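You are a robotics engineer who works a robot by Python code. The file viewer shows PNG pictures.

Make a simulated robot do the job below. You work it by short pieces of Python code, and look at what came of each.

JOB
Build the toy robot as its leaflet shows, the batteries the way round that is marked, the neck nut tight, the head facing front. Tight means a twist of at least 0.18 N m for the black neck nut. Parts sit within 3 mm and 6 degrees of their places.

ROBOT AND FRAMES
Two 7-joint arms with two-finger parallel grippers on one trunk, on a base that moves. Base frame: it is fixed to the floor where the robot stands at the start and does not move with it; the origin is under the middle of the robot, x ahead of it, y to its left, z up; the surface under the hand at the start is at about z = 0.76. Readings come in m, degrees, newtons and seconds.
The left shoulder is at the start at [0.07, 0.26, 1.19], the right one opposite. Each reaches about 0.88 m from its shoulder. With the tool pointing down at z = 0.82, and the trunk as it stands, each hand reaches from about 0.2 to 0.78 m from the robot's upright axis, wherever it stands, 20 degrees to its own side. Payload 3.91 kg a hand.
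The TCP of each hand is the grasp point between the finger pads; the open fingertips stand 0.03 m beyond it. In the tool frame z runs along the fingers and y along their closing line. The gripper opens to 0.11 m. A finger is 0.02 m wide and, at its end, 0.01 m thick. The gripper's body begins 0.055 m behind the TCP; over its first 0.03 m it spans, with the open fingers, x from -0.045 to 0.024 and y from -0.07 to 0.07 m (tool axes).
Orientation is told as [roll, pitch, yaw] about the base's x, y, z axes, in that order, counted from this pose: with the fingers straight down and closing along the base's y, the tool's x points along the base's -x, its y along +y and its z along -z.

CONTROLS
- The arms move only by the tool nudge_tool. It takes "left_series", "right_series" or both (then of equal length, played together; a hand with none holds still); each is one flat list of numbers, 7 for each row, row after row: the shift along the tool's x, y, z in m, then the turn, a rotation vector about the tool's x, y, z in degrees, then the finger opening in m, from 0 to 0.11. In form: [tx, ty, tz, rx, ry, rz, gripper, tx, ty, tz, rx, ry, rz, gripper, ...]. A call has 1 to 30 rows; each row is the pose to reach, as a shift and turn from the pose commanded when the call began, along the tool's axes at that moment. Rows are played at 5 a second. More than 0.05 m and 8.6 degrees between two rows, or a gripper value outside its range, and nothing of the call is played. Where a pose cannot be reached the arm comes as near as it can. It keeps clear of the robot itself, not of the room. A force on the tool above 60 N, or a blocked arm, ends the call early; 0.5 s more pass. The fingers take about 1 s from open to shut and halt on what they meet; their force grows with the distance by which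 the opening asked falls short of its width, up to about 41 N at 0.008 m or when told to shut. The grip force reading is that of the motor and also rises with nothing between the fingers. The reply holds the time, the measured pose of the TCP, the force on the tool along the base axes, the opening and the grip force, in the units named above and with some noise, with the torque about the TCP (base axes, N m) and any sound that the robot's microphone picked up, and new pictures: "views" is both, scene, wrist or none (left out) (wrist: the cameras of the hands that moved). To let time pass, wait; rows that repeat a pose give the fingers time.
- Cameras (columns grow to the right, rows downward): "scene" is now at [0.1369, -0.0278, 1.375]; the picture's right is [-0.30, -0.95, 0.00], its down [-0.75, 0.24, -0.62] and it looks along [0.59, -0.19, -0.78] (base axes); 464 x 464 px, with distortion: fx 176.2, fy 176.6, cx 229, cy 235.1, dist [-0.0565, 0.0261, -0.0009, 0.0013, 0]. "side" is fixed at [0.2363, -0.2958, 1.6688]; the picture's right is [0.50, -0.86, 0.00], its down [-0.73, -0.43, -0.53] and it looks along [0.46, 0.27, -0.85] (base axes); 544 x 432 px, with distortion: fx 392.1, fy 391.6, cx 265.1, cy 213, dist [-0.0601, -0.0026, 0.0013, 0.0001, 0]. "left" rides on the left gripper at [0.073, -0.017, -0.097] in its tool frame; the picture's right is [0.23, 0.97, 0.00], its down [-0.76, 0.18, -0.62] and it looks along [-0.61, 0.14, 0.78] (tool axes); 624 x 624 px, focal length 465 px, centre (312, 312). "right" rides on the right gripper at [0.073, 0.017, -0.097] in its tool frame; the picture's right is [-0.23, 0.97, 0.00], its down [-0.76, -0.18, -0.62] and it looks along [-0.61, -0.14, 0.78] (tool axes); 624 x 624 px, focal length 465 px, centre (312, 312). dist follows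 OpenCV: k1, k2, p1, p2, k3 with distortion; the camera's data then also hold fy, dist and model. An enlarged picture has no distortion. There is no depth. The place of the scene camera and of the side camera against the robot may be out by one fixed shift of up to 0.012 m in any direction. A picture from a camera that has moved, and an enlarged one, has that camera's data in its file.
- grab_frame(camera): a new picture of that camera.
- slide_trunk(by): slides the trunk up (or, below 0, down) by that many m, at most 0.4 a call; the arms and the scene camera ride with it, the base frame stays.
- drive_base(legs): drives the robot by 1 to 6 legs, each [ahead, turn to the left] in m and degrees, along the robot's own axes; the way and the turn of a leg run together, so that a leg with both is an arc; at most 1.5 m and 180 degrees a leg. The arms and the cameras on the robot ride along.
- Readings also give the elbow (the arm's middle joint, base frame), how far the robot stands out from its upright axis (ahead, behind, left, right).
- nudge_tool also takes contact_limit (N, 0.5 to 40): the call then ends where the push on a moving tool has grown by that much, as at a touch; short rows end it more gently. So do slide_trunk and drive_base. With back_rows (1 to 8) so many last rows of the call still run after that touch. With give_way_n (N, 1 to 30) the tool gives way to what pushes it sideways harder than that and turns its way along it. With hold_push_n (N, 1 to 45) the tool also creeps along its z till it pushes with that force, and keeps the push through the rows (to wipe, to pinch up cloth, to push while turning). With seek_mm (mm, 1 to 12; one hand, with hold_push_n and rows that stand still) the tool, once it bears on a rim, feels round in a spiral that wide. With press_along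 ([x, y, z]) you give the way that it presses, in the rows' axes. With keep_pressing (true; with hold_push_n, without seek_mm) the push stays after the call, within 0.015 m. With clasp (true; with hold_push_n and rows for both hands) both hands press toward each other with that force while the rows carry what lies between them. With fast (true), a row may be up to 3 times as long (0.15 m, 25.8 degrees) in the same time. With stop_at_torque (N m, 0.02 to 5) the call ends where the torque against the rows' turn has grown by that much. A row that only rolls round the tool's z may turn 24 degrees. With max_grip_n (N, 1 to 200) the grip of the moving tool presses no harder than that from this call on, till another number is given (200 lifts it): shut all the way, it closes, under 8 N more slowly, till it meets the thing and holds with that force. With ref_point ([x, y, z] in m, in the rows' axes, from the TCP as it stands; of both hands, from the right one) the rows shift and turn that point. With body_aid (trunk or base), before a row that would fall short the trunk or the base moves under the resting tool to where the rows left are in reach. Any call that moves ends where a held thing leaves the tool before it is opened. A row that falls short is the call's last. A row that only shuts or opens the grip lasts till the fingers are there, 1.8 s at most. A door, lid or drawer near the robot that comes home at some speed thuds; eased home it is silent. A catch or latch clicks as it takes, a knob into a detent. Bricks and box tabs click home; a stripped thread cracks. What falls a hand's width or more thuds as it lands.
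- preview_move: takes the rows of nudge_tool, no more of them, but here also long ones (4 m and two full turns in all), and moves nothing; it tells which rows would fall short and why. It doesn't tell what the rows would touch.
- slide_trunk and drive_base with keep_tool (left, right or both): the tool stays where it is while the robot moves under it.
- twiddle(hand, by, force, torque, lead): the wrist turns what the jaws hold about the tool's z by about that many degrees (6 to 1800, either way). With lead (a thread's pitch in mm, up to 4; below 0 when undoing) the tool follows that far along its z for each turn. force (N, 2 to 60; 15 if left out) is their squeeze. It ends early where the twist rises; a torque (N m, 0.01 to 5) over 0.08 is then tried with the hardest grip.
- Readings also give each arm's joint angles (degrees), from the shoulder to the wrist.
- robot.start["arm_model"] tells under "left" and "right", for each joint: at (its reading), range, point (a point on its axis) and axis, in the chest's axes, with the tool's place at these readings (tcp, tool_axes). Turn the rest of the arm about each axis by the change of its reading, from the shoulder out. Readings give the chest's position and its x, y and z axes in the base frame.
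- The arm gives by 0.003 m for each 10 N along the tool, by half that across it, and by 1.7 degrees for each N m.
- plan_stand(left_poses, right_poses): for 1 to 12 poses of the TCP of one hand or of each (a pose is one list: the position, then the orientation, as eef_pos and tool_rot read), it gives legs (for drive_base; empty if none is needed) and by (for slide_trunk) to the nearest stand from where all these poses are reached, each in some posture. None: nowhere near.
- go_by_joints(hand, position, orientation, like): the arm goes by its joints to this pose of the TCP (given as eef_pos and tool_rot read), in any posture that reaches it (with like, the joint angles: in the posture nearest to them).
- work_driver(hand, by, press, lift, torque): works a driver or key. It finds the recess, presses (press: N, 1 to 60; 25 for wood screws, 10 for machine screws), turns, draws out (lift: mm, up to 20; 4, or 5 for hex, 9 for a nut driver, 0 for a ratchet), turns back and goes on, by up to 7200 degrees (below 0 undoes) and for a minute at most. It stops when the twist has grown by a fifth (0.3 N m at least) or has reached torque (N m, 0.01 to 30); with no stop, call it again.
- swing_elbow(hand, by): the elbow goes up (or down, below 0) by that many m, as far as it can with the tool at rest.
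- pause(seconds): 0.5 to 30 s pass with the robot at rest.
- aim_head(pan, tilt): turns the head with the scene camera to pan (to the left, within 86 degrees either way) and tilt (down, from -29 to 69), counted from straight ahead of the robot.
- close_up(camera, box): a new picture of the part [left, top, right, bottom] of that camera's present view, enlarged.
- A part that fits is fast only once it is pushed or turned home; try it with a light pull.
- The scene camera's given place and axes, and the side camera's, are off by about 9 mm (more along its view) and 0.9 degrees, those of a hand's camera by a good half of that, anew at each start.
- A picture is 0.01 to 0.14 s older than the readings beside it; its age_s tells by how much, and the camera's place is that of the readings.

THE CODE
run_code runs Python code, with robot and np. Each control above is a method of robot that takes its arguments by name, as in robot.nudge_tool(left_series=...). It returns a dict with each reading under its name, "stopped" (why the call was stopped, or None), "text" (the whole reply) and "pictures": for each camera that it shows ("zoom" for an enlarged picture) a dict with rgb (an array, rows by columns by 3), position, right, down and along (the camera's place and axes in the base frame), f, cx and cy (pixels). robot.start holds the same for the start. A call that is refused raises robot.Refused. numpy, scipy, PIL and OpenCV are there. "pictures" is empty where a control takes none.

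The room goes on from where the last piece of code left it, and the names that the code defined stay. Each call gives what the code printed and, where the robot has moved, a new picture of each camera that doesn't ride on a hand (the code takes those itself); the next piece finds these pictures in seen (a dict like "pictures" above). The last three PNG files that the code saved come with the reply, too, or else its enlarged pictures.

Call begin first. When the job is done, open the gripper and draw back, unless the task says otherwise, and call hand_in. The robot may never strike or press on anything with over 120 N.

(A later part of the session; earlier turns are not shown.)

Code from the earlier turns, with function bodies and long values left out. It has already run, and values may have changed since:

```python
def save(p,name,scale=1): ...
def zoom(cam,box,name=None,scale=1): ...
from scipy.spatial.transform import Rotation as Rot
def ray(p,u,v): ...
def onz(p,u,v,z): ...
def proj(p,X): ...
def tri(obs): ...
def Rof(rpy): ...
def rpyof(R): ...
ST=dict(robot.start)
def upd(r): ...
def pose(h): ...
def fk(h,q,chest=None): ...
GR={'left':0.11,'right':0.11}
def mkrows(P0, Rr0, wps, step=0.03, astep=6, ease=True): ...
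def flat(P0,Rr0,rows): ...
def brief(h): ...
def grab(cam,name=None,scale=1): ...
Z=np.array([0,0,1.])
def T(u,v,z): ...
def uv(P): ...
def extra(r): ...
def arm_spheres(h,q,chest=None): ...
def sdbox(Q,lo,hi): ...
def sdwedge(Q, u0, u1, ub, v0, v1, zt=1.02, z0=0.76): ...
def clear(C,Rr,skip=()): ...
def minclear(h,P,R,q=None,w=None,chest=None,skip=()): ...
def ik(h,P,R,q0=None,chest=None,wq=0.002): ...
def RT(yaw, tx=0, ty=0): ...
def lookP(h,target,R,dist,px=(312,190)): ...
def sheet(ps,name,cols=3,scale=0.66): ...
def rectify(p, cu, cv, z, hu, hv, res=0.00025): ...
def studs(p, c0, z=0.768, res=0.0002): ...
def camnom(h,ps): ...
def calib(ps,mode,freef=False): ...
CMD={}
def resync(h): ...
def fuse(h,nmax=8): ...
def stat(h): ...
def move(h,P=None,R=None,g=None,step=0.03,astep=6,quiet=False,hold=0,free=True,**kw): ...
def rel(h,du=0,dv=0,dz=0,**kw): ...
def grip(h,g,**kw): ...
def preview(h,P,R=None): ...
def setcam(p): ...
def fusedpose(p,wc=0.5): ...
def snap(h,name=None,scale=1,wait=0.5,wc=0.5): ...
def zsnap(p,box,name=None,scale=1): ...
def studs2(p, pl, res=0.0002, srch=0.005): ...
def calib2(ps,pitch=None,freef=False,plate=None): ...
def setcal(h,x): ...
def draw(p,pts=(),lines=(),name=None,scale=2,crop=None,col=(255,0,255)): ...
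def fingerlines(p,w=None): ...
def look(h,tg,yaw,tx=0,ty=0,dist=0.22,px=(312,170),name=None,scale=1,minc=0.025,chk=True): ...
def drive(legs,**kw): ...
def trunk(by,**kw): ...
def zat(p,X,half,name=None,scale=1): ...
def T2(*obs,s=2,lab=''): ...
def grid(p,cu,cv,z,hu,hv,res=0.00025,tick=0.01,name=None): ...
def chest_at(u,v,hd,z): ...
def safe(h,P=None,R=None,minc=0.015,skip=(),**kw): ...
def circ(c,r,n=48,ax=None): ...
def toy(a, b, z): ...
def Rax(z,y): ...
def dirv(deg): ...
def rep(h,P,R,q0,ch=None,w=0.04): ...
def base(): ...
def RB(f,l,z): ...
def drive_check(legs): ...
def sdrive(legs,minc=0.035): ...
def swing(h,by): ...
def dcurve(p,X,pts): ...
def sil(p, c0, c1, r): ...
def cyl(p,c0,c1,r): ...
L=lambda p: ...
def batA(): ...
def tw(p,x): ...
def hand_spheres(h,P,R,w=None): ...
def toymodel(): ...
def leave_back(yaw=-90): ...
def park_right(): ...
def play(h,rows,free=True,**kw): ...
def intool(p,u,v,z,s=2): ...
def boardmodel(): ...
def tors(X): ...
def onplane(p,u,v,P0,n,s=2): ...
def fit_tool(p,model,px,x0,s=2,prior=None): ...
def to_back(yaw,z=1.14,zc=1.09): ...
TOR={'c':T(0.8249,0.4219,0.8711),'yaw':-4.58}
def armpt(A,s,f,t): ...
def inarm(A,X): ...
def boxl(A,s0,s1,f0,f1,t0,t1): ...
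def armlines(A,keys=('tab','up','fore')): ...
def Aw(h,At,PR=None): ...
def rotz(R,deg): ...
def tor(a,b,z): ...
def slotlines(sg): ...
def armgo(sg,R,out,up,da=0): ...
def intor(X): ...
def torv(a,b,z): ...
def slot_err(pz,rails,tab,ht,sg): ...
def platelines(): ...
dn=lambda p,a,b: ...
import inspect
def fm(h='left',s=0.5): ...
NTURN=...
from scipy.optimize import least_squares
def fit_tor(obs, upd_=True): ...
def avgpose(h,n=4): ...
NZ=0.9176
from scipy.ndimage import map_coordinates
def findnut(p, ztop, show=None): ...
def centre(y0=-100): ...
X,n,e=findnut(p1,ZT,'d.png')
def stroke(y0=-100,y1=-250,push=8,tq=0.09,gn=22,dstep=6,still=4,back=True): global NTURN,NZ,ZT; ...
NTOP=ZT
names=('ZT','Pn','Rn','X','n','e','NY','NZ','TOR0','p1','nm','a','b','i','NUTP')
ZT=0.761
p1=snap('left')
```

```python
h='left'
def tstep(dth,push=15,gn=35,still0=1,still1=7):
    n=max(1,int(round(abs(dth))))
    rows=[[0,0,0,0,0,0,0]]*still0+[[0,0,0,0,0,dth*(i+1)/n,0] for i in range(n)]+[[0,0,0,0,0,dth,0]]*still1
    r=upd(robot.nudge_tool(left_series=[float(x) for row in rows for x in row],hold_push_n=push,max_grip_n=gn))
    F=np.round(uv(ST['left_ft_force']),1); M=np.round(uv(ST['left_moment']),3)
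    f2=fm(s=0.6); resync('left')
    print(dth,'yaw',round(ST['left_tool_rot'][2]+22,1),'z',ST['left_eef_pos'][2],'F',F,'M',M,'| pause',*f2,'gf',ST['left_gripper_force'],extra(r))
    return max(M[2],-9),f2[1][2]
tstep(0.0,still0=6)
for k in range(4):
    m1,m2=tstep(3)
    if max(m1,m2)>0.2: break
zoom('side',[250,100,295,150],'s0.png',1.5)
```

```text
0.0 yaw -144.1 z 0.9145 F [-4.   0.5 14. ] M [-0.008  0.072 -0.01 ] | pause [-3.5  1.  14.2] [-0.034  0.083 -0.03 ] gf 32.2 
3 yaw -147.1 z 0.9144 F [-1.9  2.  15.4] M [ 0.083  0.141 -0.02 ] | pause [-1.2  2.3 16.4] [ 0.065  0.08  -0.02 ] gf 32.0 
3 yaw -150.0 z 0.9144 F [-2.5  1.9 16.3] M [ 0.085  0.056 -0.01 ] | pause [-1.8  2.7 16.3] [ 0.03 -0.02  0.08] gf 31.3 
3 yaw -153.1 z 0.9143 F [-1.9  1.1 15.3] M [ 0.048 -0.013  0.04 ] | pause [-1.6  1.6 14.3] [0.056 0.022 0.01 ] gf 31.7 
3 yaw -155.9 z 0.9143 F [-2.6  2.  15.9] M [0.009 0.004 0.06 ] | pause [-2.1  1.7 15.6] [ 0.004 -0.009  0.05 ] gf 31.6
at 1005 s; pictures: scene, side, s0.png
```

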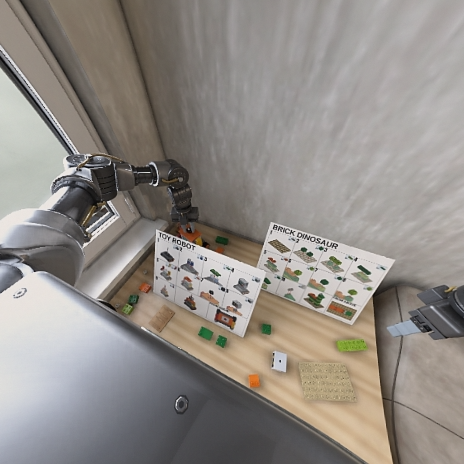

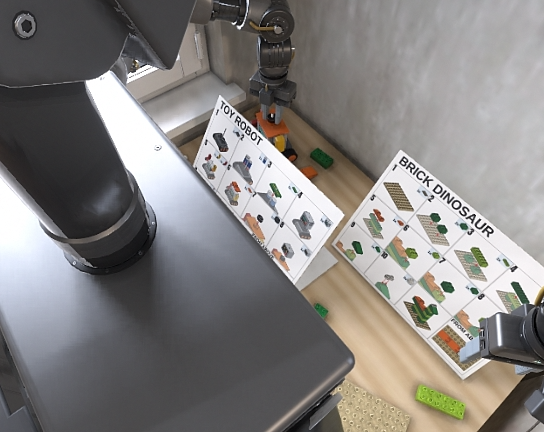

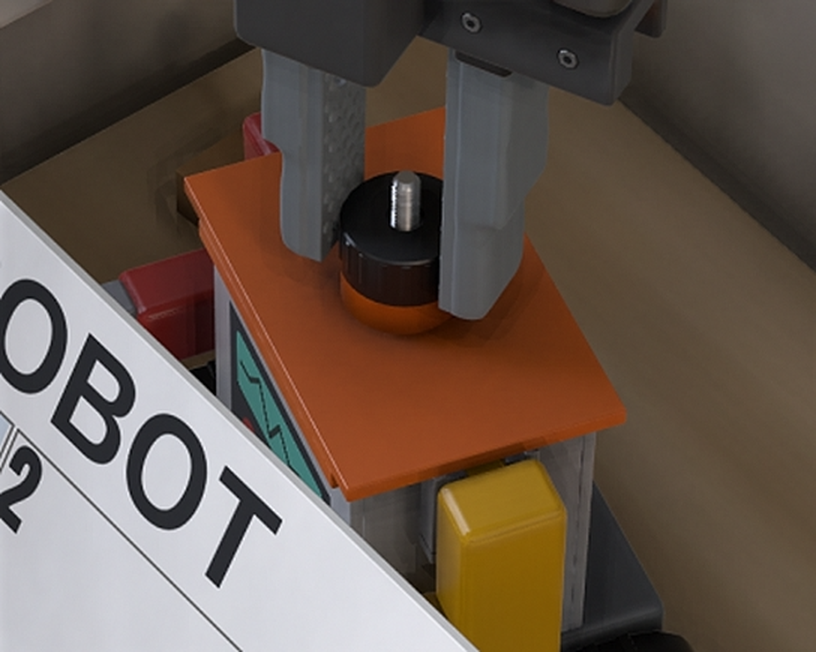

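```python
for k in range(8):
    m1,m2=tstep(4)
    if (m1+m2)/2>0.2: break
zoom('side',[250,100,295,150],'s0.png',1.5)
```

```text
4 yaw 199.7 z 0.9142 F [-2.8  1.6 13.8] M [-0.048 -0.095  0.01 ] | pause [-3.4  0.4 13.5] [ 0.137 -0.02  -0.02 ] gf 31.0 
4 yaw 195.7 z 0.914 F [-1.9  1.  15. ] M [ 0.106 -0.022  0.03 ] | pause [-1.8  1.7 13.9] [ 0.048 -0.013 -0.04 ] gf 30.6 
4 yaw 192.0 z 0.9138 F [-2.1  1.5 13.7] M [-0.026 -0.043  0.08 ] | pause [-0.5  1.7 14.4] [ 0.189  0.066 -0.04 ] gf 31.1 
4 yaw 187.9 z 0.9137 F [-3.3  1.5 13.7] M [-0.03  0.02  0.08] | pause [-1.6  1.1 13.1] [0.002 0.022 0.05 ] gf 31.0 
4 yaw 184.0 z 0.9136 F [-3.   1.5 14.6] M [ 0.13  -0.001  0.04 ] | pause [-2.5  1.4 14. ] [ 0.087 -0.029  0.09 ] gf 30.9 
4 yaw 180.0 z 0.9134 F [-1.8  1.4 15.5] M [0.043 0.028 0.   ] | pause [-2.6  1.9 17.7] [-0.013  0.059  0.03 ] gf 30.6 
4 yaw 175.8 z 0.9133 F [-2.2  2.3 15.6] M [-0.02 -0.03  0.14] | pause [-1.6  1.9 14. ] [0.095 0.006 0.02 ] gf 31.0 
4 yaw 172.0 z 0.9135 F [-1.8  1.7 15.9] M [0.011 0.026 0.07 ] | pause [-1.8  1.1 16.8] [0.072 0.008 0.04 ] gf 31.3
at 1031 s; pictures: scene, side, s0.png
```

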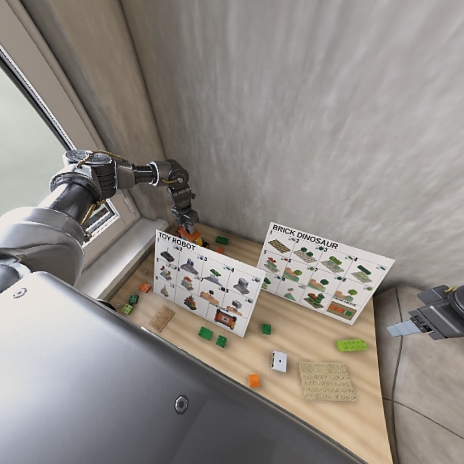

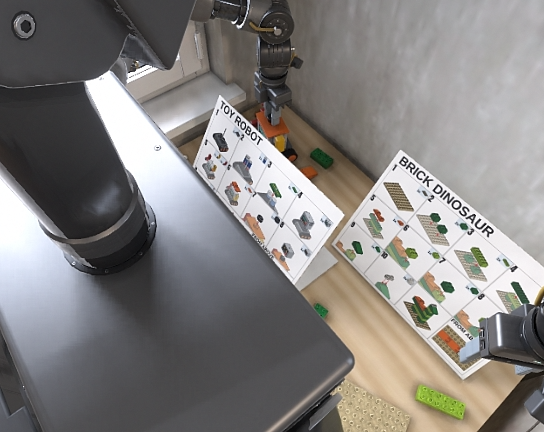

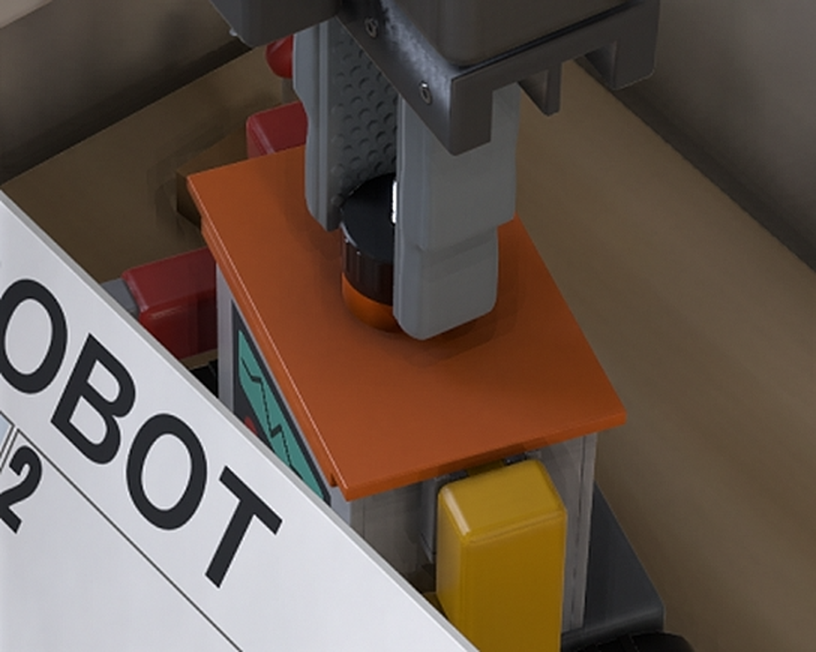

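```python
def mz(n=6):
    m=[];f=[]
    for i in range(n):
        upd(robot.pause(seconds=0.5)); m.append(ST['left_moment'][2]); f.append(ST['left_ft_force'][2])
    return np.mean(m),np.std(m,ddof=1)/np.sqrt(n),np.mean(f)
def tstep(dth,push=15,gn=35,still0=1,still1=2,rate=2,nm=6):
    global NTURN
    n=max(1,int(round(abs(dth)/rate)))
    rows=[[0,0,0,0,0,0,0]]*still0+[[0,0,0,0,0,dth*(i+1)/n,0] for i in range(n)]+[[0,0,0,0,0,dth,0]]*still1
    r=upd(robot.nudge_tool(left_series=[float(x) for row in rows for x in row],hold_push_n=push,max_grip_n=gn))
    m0=ST['left_moment'][2]; m,s,f=mz(nm); resync('left'); NTURN+=dth
    print(dth,'yaw',round((ST['left_tool_rot'][2]+22)%360-360,1),'z',ST['left_eef_pos'][2],f'M end {m0} mean {m:.3f} +-{s:.3f} Fz {f:.1f}','w',ST['left_grip_width'],extra(r))
    return m
NTURN=1392+44
for k in range(6):
    m=tstep(10,push=12)
    if m>0.13: break
zoom('side',[250,100,295,150],'s0.png',1.5)
```

```text
10 yaw -198.2 z 0.9134 M end 0.11 mean 0.052 +-0.011 Fz 12.2 w 0.0262 
10 yaw -208.0 z 0.9133 M end 0.13 mean 0.077 +-0.016 Fz 11.4 w 0.0262 
10 yaw -218.0 z 0.9131 M end 0.15 mean 0.053 +-0.010 Fz 12.9 w 0.0262 
10 yaw -228.1 z 0.9129 M end 0.23 mean 0.057 +-0.010 Fz 10.8 w 0.0262 
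10 yaw -238.0 z 0.9127 M end 0.2 mean 0.070 +-0.009 Fz 10.7 w 0.0262 
10 yaw -248.0 z 0.9125 M end 0.26 mean 0.085 +-0.017 Fz 10.0 w 0.0258
at 1060 s; pictures: scene, side, s0.png
```

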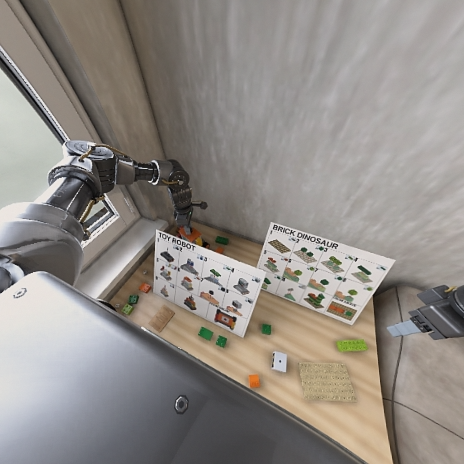

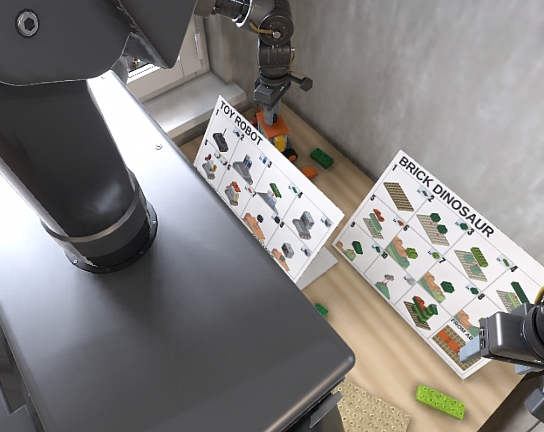

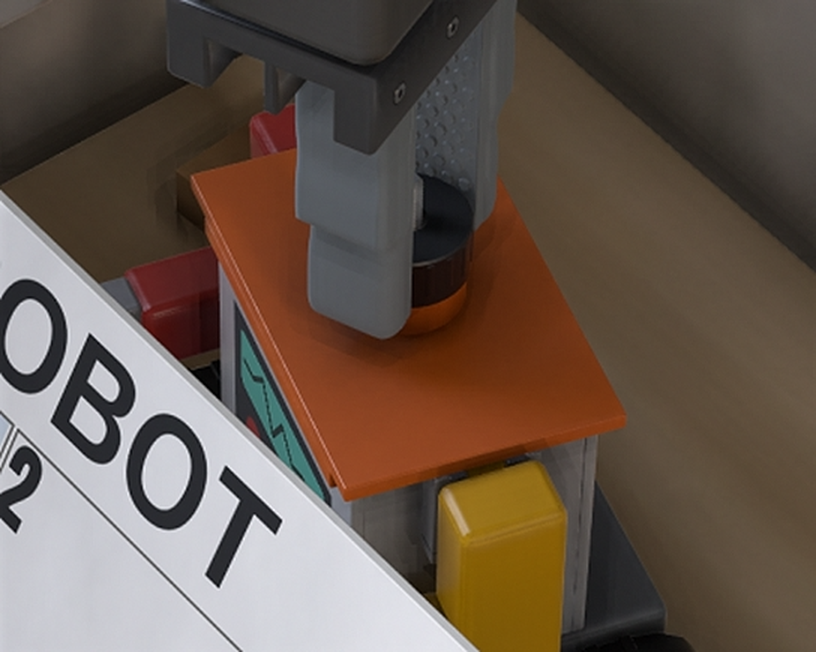

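```python
h='left'
GR[h]=0.038; play(h,[(CMD[h][0],CMD[h][1],0.038)],False)
avgpose(h,2)
NZ=0.9165; NTOP=24.0
move(h,np.r_[TOR['c'][:2],NZ+0.003],RT(-100),astep=15,quiet=True)
centre(-100)
p1=snap('left')
draw(p1,lines=platelines()+[circ(tor(0,0,NTOP),0.0135)],name='d.png',scale=3,crop=(180,10,500,360))
zoom('side',[250,100,295,150],'s0.png',1.5)
print(stat(h)); print(mz(6))
```

```text
nut [0.8237 0.4198 0.8951] 27 0.24 corr mm [ 0.8 -1.4  1.9]
left uv [0.8244 0.4213 0.9146] cmd [0.8239 0.4202 0.916 ] rot [-0.3, 0.3, -121.9] F [-0.4 -0.1  0.1] M [-0.02  0.    0.01] w 0.0381 gf 0.0 q [ 74  46 -91  74 -75  -7  18]
(np.float64(-0.0016666666666666672), np.float64(0.0074907350180814115), np.float64(-0.08333333333333333))
at 1071 s; pictures: scene, side, d.png, s0.png
```

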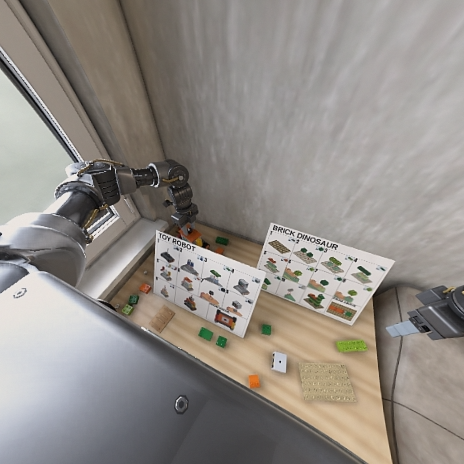

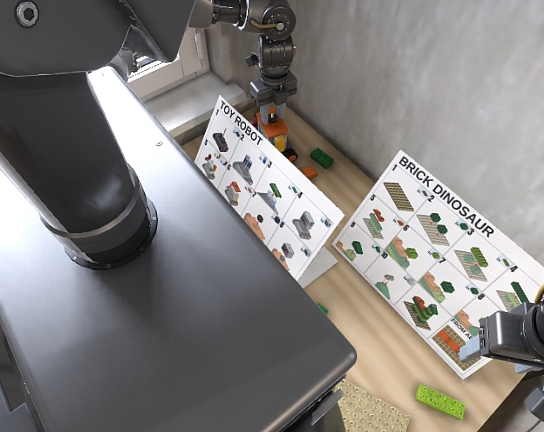

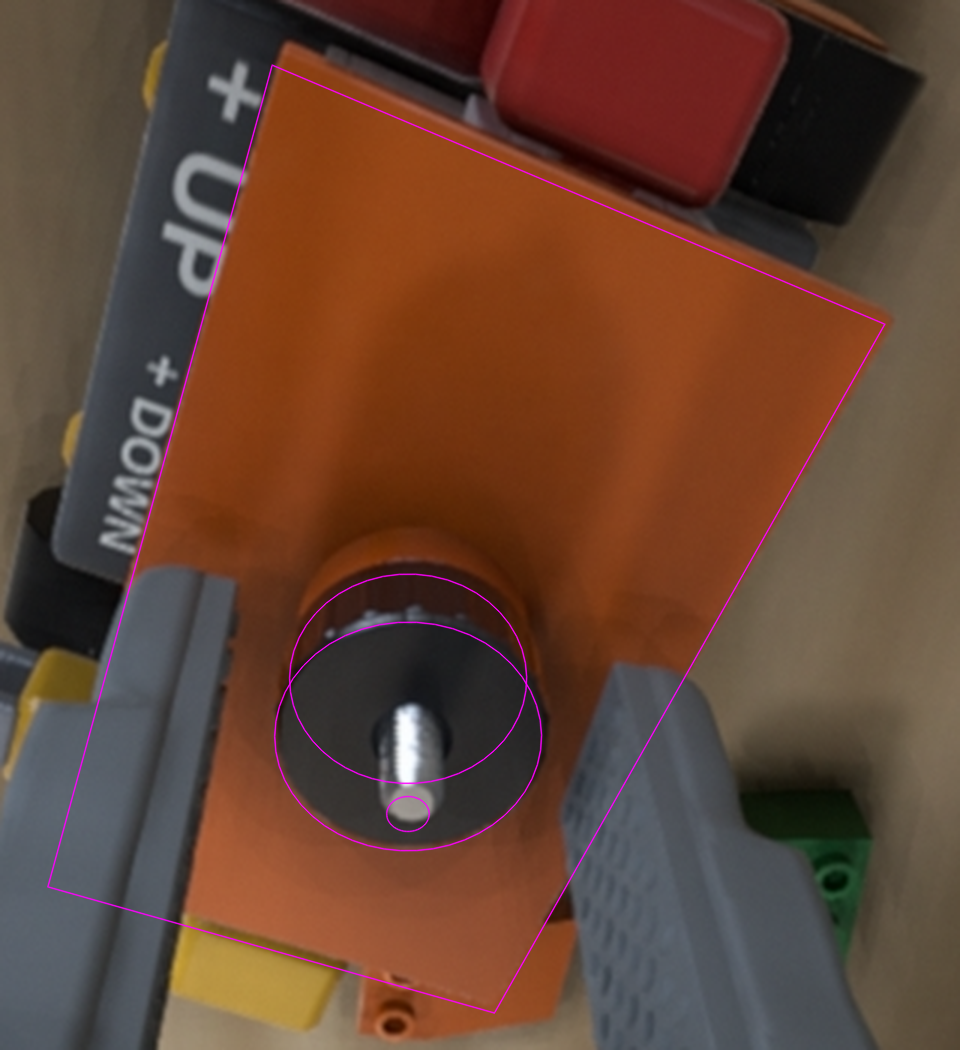

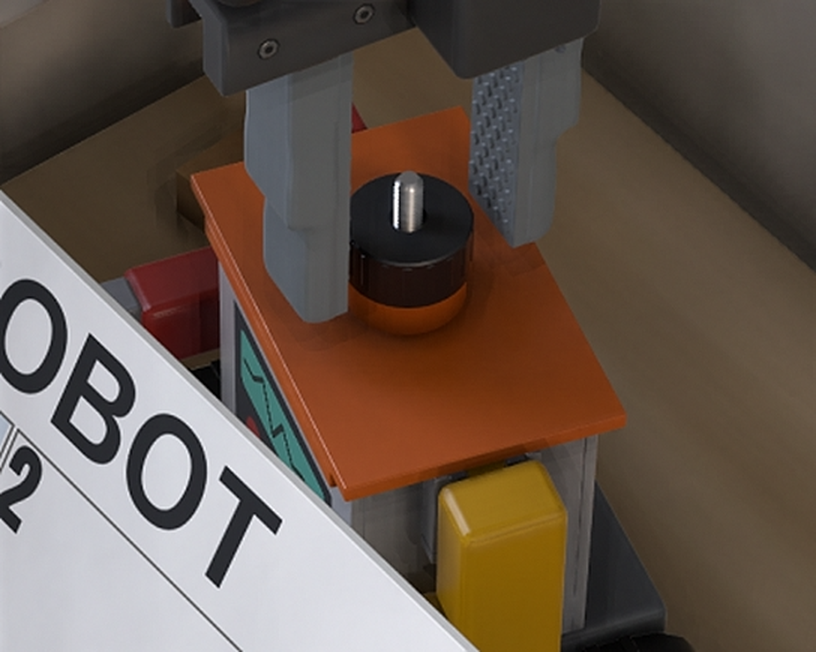

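```python
NZ=0.9170
centre(-100); avgpose('left',3); print(stat('left'))
GR[h]=0.0; play(h,[(CMD[h][0],CMD[h][1],0.0)],False,max_grip_n=38); print(stat('left'))
p2=snap('left'); draw(p2,name='d.png',scale=4,crop=(220,150,420,320))
tstep(0,push=16,gn=38,still0=6,nm=3)
for k in range(3):
    m=tstep(5,push=16,gn=38,still1=1,rate=1.7,nm=2)
zoom('side',[250,100,295,150],'s0.png',1.5)
p3=snap('left'); draw(p3,name='d2.png',scale=4,crop=(220,150,420,320))
```

```text
nut [0.8242 0.4223 0.8951] 27 0.09 corr mm [0.1 1.2 2.4]
left uv [0.8247 0.4226 0.9179] cmd [0.8246 0.4226 0.918 ] rot [0.0, -0.2, -121.8] F [-0.4 -0.4 -0.8] M [-0.   -0.02 -0.03] w 0.0381 gf 0.0 q [ 74  47 -91  75 -75  -7  17]
left uv [0.8249 0.4229 0.9173] cmd [0.8246 0.4226 0.918 ] rot [0.0, -0.2, -121.8] F [0.4 0.1 0.9] M [ 0.02 -0.01  0.  ] w 0.0263 gf 41.1 q [ 74  47 -91  74 -75  -7  17]
0 yaw -100.0 z 0.9173 M end 0.01 mean -0.023 +-0.015 Fz 15.2 w 0.0263 
5 yaw -105.0 z 0.9171 M end 0.32 mean 0.155 +-0.035 Fz 16.3 w 0.0263 
5 yaw -110.0 z 0.9168 M end 0.21 mean 0.105 +-0.065 Fz 16.4 w 0.0262 
5 yaw -114.8 z 0.9171 M end 0.29 mean 0.145 +-0.005 Fz 16.9 w 0.0261
at 1087 s; pictures: scene, side, d.png, s0.png, d2.png
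```

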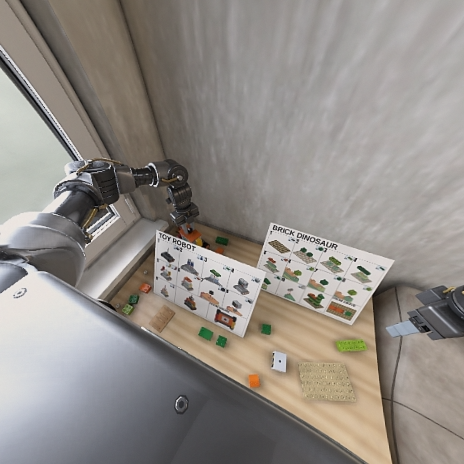

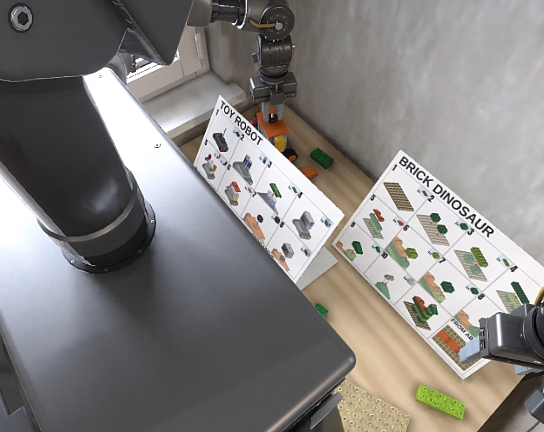

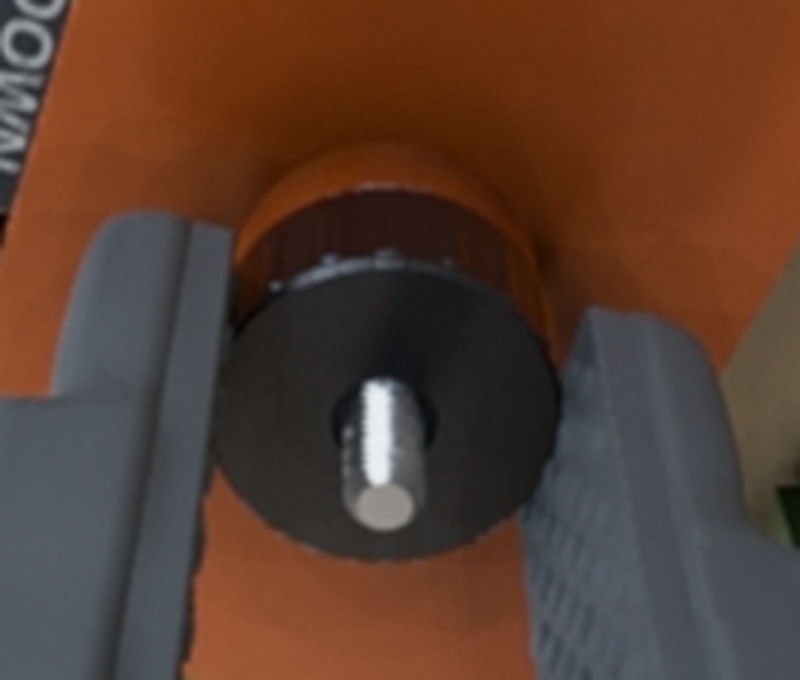

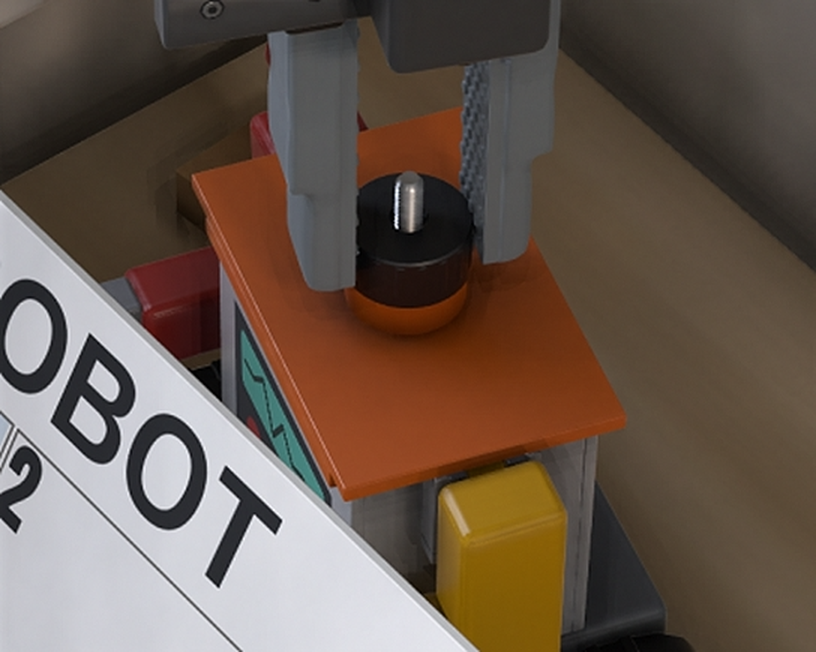

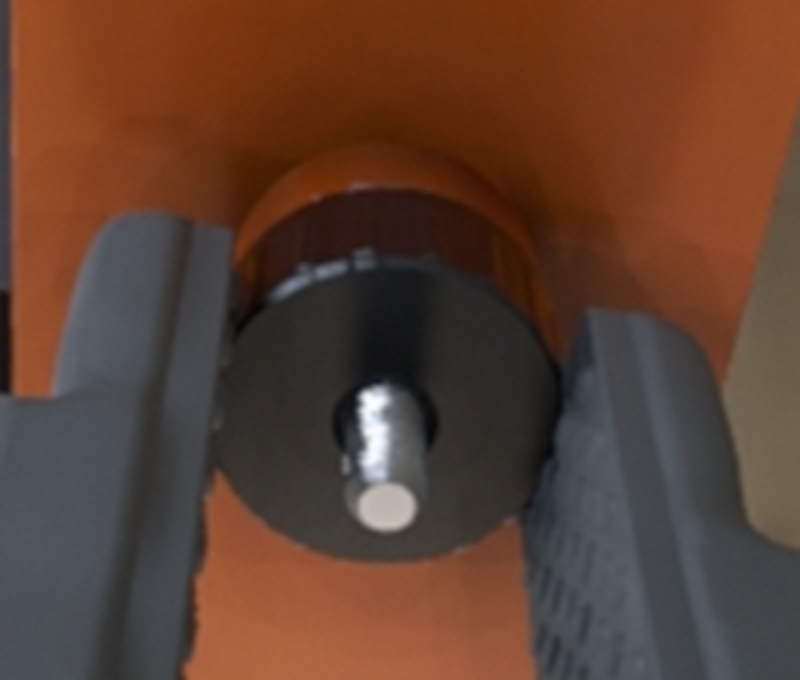

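```python
for k in range(3):
    m=tstep(4,push=16,gn=38,still0=2,still1=1,rate=2,nm=2)
p3=snap('left'); draw(p3,name='d2.png',scale=4,crop=(220,150,420,320))
zoom('side',[250,100,295,150],'s0.png',1.5)
```

```text
4 yaw -118.8 z 0.917 M end 0.32 mean 0.185 +-0.025 Fz 16.4 w 0.0257 
4 yaw -122.9 z 0.9169 M end 0.32 mean 0.230 +-0.040 Fz 13.5 w 0.0257 
4 yaw -126.6 z 0.9169 M end 0.32 mean 0.205 +-0.035 Fz 14.1 w 0.0257
at 1095 s; pictures: scene, side, d2.png, s0.png
```

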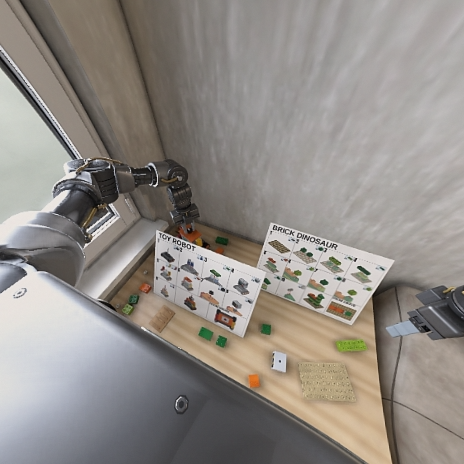

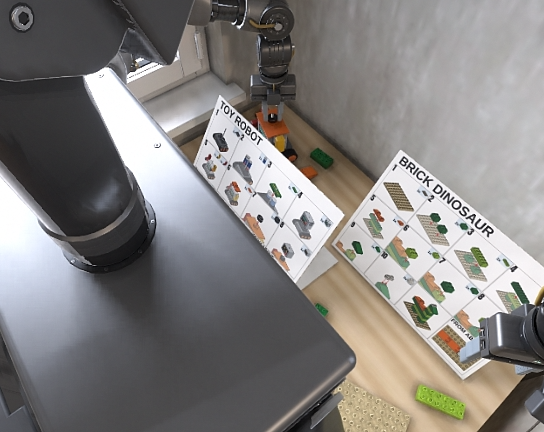

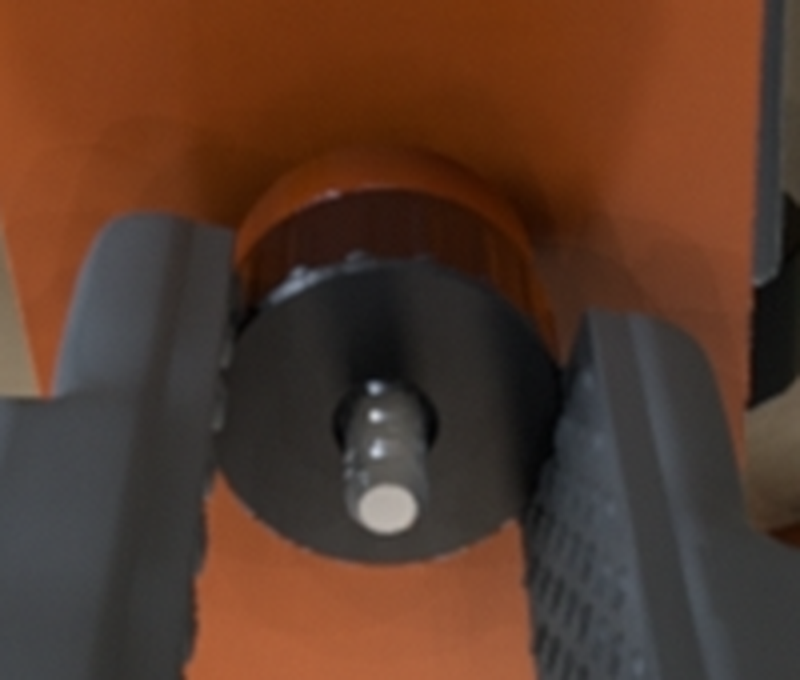

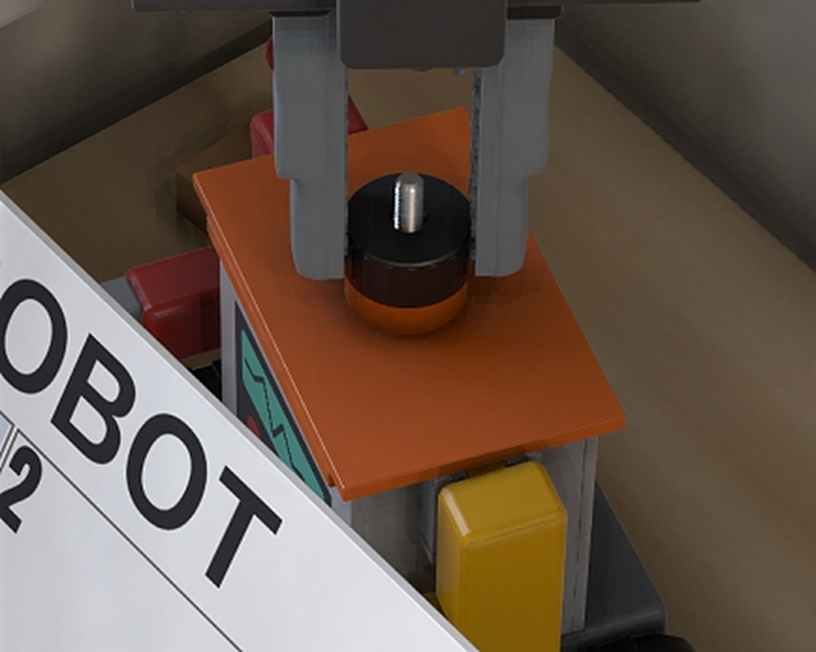

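```python
h='left'
upd(robot.pause(seconds=3))
GR[h]=0.045; play(h,[(CMD[h][0],CMD[h][1],0.045)],False); avgpose(h,2)
move(h,CMD[h][0]+Z*0.035,quiet=True)
safe(h,np.r_[TOR['c'][:2],0.965],RT(-108),g=0.07,hold=1); avgpose(h,4)
pa=snap(h); draw(pa,lines=platelines()+[circ(tor(0,0,24),0.0135)],name='d.png',scale=3.5,crop=(190,60,450,340))
safe(h,np.r_[TOR['c'][:2],0.965],RT(-198),hold=1); avgpose(h,4)
pb=snap(h); draw(pb,lines=platelines()+[circ(tor(0,0,24),0.0135)],name='d2.png',scale=3.5,crop=(170,70,470,320))
safe(h,np.r_[TOR['c'][:2],0.965],RT(-285),hold=1); avgpose(h,4)
pc=snap(h); draw(pc,lines=platelines()+[circ(tor(0,0,24),0.0135)],name='d3.png',scale=3.5,crop=(190,60,450,340))
```

```text
!! off command left [-0.25 -0.2  -7.7 ] [-0.0769 -0.163  -0.1004]
left uv [0.8246 0.4217 0.9649] cmd [0.8243 0.4216 0.9649] rot [0.0, -0.3, -130.3] F [-0.5 -0.2 -0.1] M [-0.01 -0.    0.  ] w 0.07 gf 0.1 q [  87   48 -106   81  -71    1   16]
   planned clearance (0.03, 'hand toyleaf') now hand toyleaf 0.033 arm wall 0.102
left uv [0.8227 0.4216 0.9647] cmd [0.8237 0.4215 0.9649] rot [0.0, -0.5, 140.3] F [ 0.7 -0.2 -1. ] M [-0.01 -0.01 -0.03] w 0.07 gf 0.0 q [  95   46 -120   83  -64    6  -69]
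   planned clearance (0.031, 'hand toyleaf') now hand toyleaf 0.048 arm wall 0.109
left uv [0.8246 0.422  0.966 ] cmd [0.8241 0.4216 0.9652] rot [-0.3, -0.1, 52.7] F [-0.1 -0.1 -0.1] M [ 0.05 -0.01 -0.02] w 0.07 gf 0.1 q [  99   45 -128   85  -59    9 -154]
   planned clearance (0.03, 'hand toyleaf') now hand toyleaf 0.039 arm back 0.112
at 1117 s; pictures: scene, side, d.png, d2.png, d3.png
```

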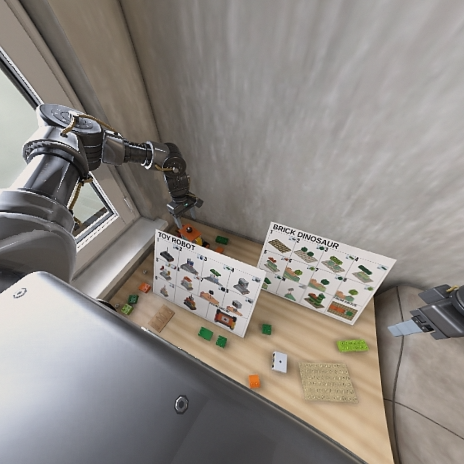

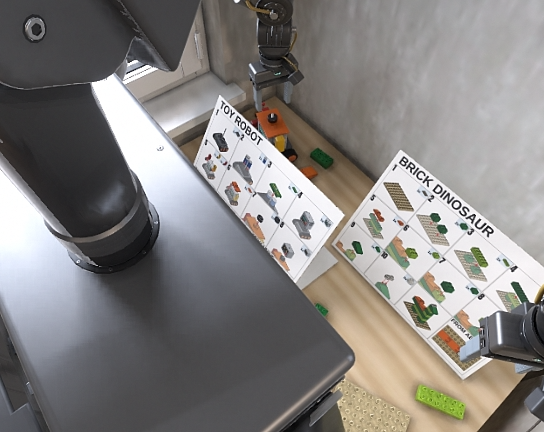

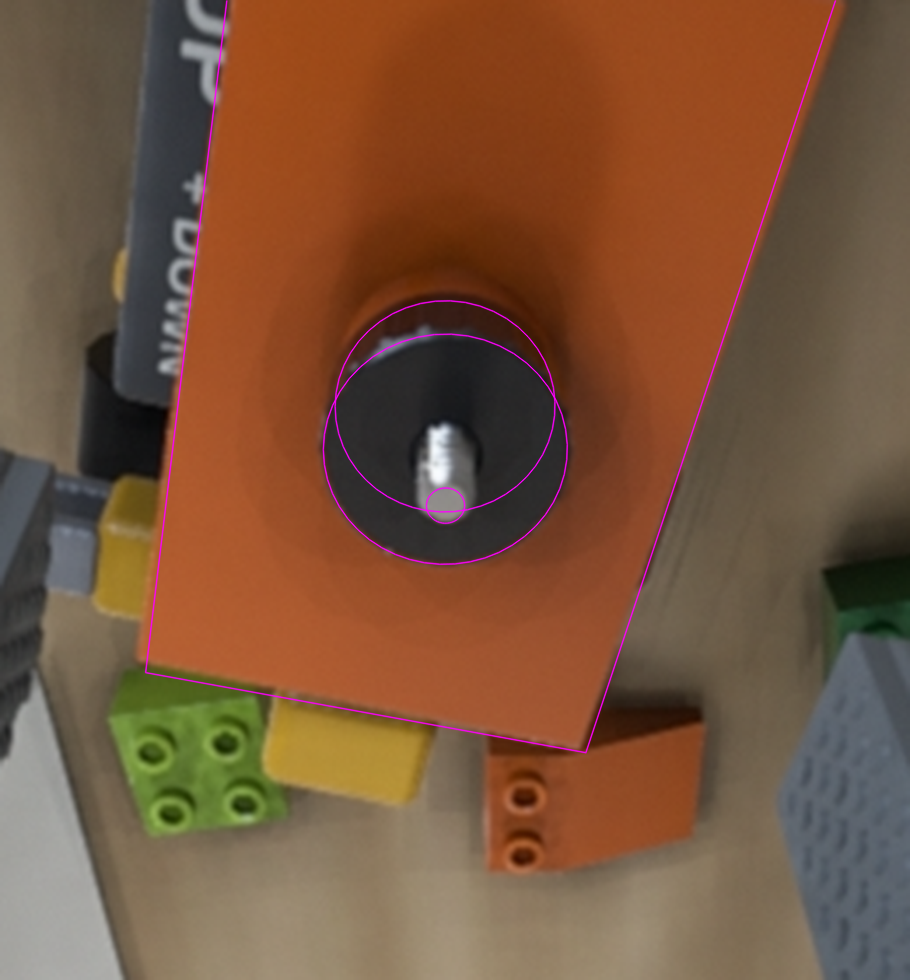

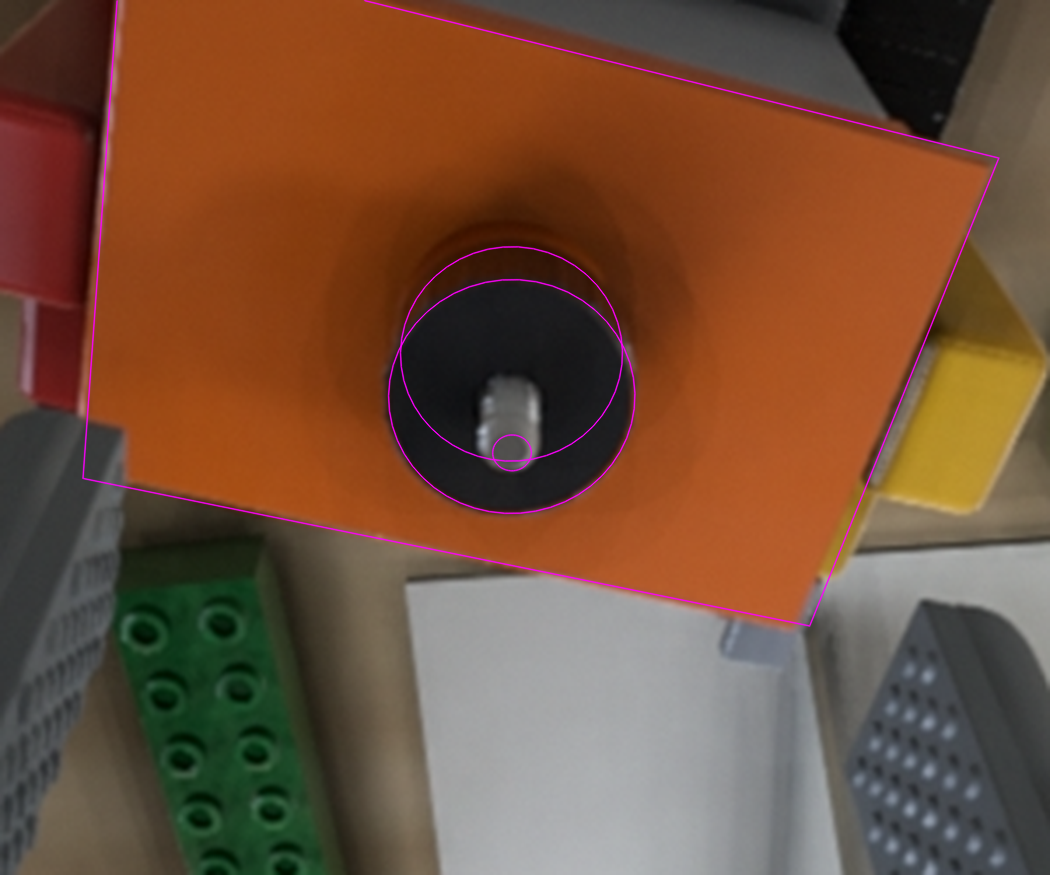

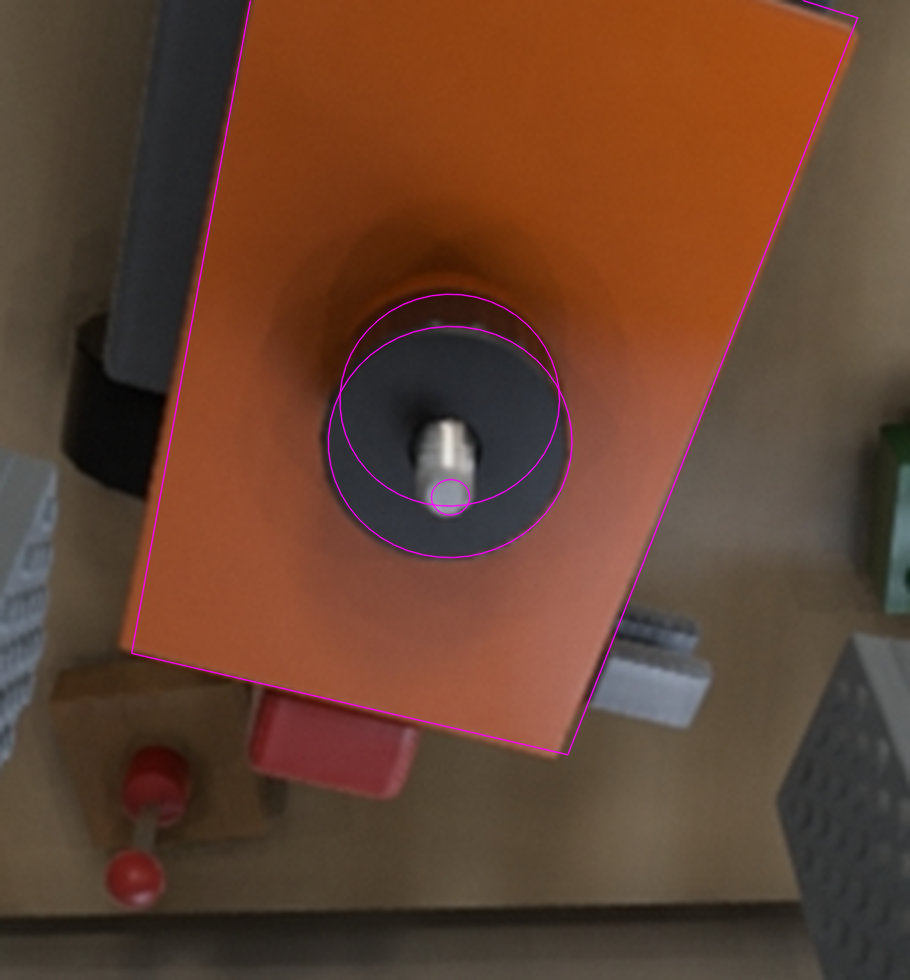

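```python
def cp(x,y,crop,s): return (x/s+crop[0],y/s+crop[1],1)
A_=(190,60);B_=(170,70)
fit_tor([(pa,*cp(137,661,A_,3.5),(-31.2,-48.8,3)),(pa,*cp(578,749,A_,3.5),(31.2,-48.8,3)),(pa,*cp(445,504,A_,3.5),(0,0,36.6)),
(pb,*cp(993,171,B_,3.5),(31.2,-48.8,3)),(pb,*cp(801,630,B_,3.5),(-31.2,-48.8,3)),(pb,*cp(510,451,B_,3.5),(0,0,36.6)),
(pc,*cp(858,37,A_,3.5),(-31.2,-48.8,3)),(pc,*cp(558,758,A_,3.5),(-31.2,48.8,3)),(pc,*cp(120,647,A_,3.5),(31.2,48.8,3)),(pc,*cp(446,497,A_,3.5),(0,0,36.6))])
import os,glob
print(sorted(glob.glob('*.png'),key=os.path.getmtime))
```

```text
shift [ 0.28  0.4  -1.49] res [ 0.4  0.6 -0.1  1.2  0.8 -0.6  1.3 -0.6 -0.9  0.3 -0.6 -0.1  1.2 -0.9 -0.7  0.5  0.5  0.5  0.6  1.2]
[0.8242 0.4219 0.8711] -18.713034305068994
['c.png', 'a.png', 'b.png', 'l0.png', 's0.png', 'd.png', 'd2.png', 'd3.png']
at 1117 s; pictures: none, as the robot has not moved
```

```python
leave_back()
print(stat('left'),base())
sdrive([[-0.15,0]])
print(base(),stat('left'),stat('right'))
```

```text
left uv [0.7194 0.1781 1.1389] cmd [0.7199 0.1797 1.1398] rot [0.0, 0.3, -112.3] F [-0.1  0.5  0.8] M [-0.01 -0.    0.  ] w 0.07 gf 0.1 q [ 118   26 -113  122  -69   17   94] (np.float64(0.2705406163644973), np.float64(0.0001577882058934471), -0.6000000000000014)
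{'lefthand': (0.084, 'toyleaf'), 'leftarm': (0.198, 'wall'), 'righthand': (0.246, 'dinoleaf'), 'rightarm': (0.309, 'back')} -> 0.121 0.002 -0.6
None  base uv [0.1253 0.0016] head -0.6000000000000014
(np.float64(0.12533967421382478), np.float64(0.0015671847281896953), -0.6000000000000014) left uv [0.5688 0.1806 1.1384] cmd [0.5688 0.1806 1.1384] rot [-0.1, 0.2, -112.4] F [ 0.  -0.6  0.2] M [-0.02  0.01  0.  ] w 0.07 gf 0.1 q [ 118   26 -113  122  -69   17   94] right uv [ 0.5003 -0.2962  1.1049] cmd [ 0.5003 -0.2962  1.1049] rot [0.0, 0.1, 17.2] F [-0.2 -0.6  0.4] M [ 0.01  0.   -0.02] w 0.0698 gf 0.0 q [ 118   46 -116  139  -73    8  140]
at 1129 s; pictures: scene, side
```

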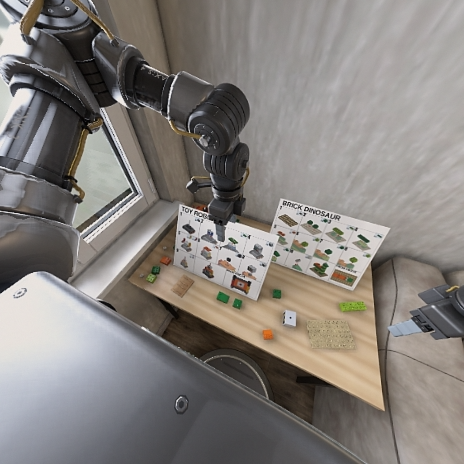

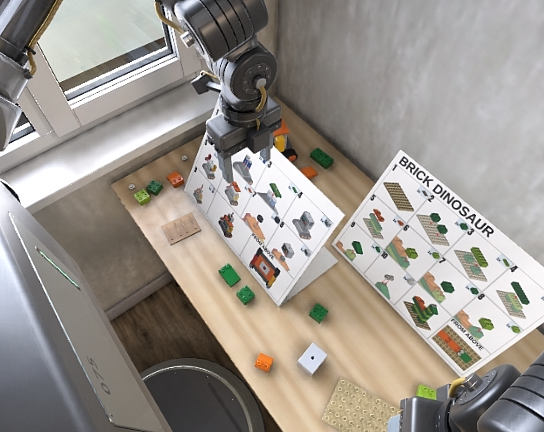

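```python
safe('left',RB(0.43,0.13,1.10),RT(-100),quiet=True)
sdrive([[0,-21.4]])
trunk(1.26-ST['chest position'][2])
upd(robot.aim_head(pan=35,tilt=42))
print(base(),stat('left'))
zoom('side',[230,160,335,300],'s0.png',1.3)
zoom('side',[115,140,215,250],'s1.png',1.0)
```

```text
{'lefthand': (0.102, 'toyleaf'), 'leftarm': (0.25, 'toyleaf'), 'righthand': (0.314, 'table'), 'rightarm': (0.445, 'toyleaf')} -> 0.125 0.002 -22.0
None  base uv [ 0.1183 -0.003 ] head -21.9
None  [0.1143, -0.0465, 1.2597] [-0.769, 0.171]
(np.float64(0.11829867649650098), np.float64(-0.0028953651196709645), -21.799999999999997) left uv [ 0.5718 -0.0399  1.0404] cmd [ 0.5715 -0.0398  1.0408] rot [0.0, -0.2, -143.4] F [-0.3 -0.6  0.8] M [ 0.   -0.01  0.  ] w 0.07 gf 0.1 q [ 113   18 -112  122  -67   11   92]
at 1134 s; pictures: scene, side, s0.png, s1.png
```

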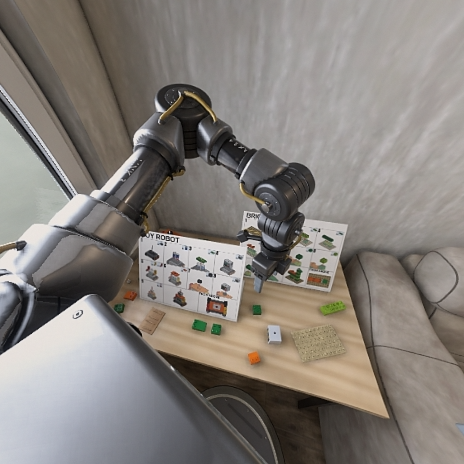

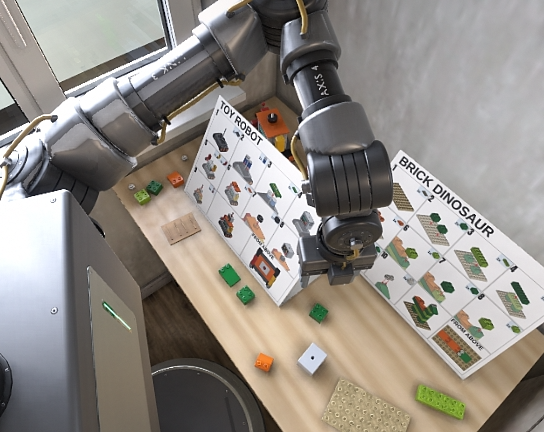

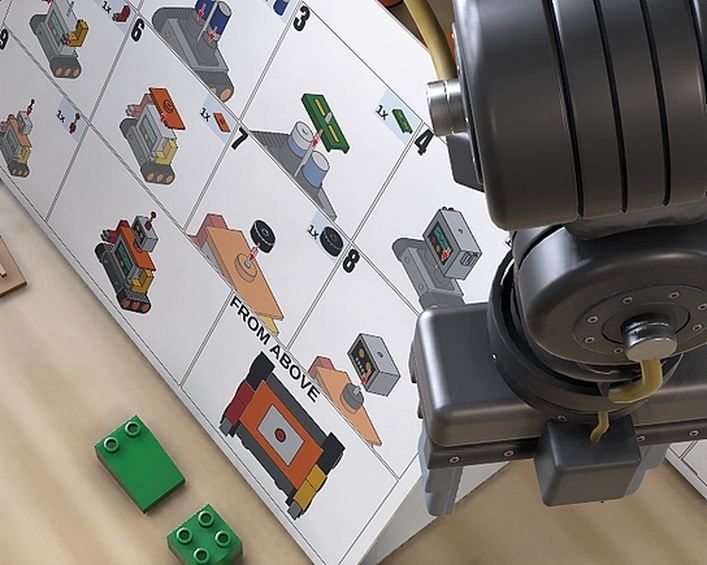

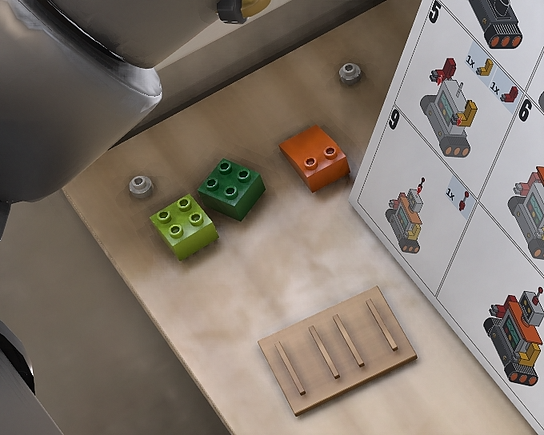

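```python
h='left'
safe(h,T(0.509,-0.10,0.96),RT(-90),quiet=True)
safe(h,T(0.509,-0.095,0.865),RT(-90),hold=1); avgpose(h,3)
ha=snap(h,'a.png',1.5)
safe(h,T(0.509,-0.10,0.865),RT(-180),hold=1); avgpose(h,3)
hb=snap(h,'b.png',1.5)
```

```text
left uv [ 0.5103 -0.0954  0.8655] cmd [ 0.5094 -0.0951  0.8652] rot [0.1, -0.1, -112.0] F [0.6 0.  1.3] M [-0.01  0.03  0.02] w 0.07 gf 0.1 q [  89    3 -119  110  -63  -10  126]
   planned clearance (0.074, 'hand table') now hand table 0.074 arm toyleaf 0.16
left uv [ 0.5097 -0.0988  0.8658] cmd [ 0.5092 -0.0997  0.8652] rot [-0.3, 0.0, 158.0] F [-0.1  0.1  0. ] M [-0.02  0.01  0.03] w 0.07 gf 0.0 q [  94   -1 -127  110  -54   -7   39]
   planned clearance (0.074, 'hand table') now hand table 0.074 arm toyleaf 0.178
at 1145 s; pictures: scene, side, a.png, b.png
```

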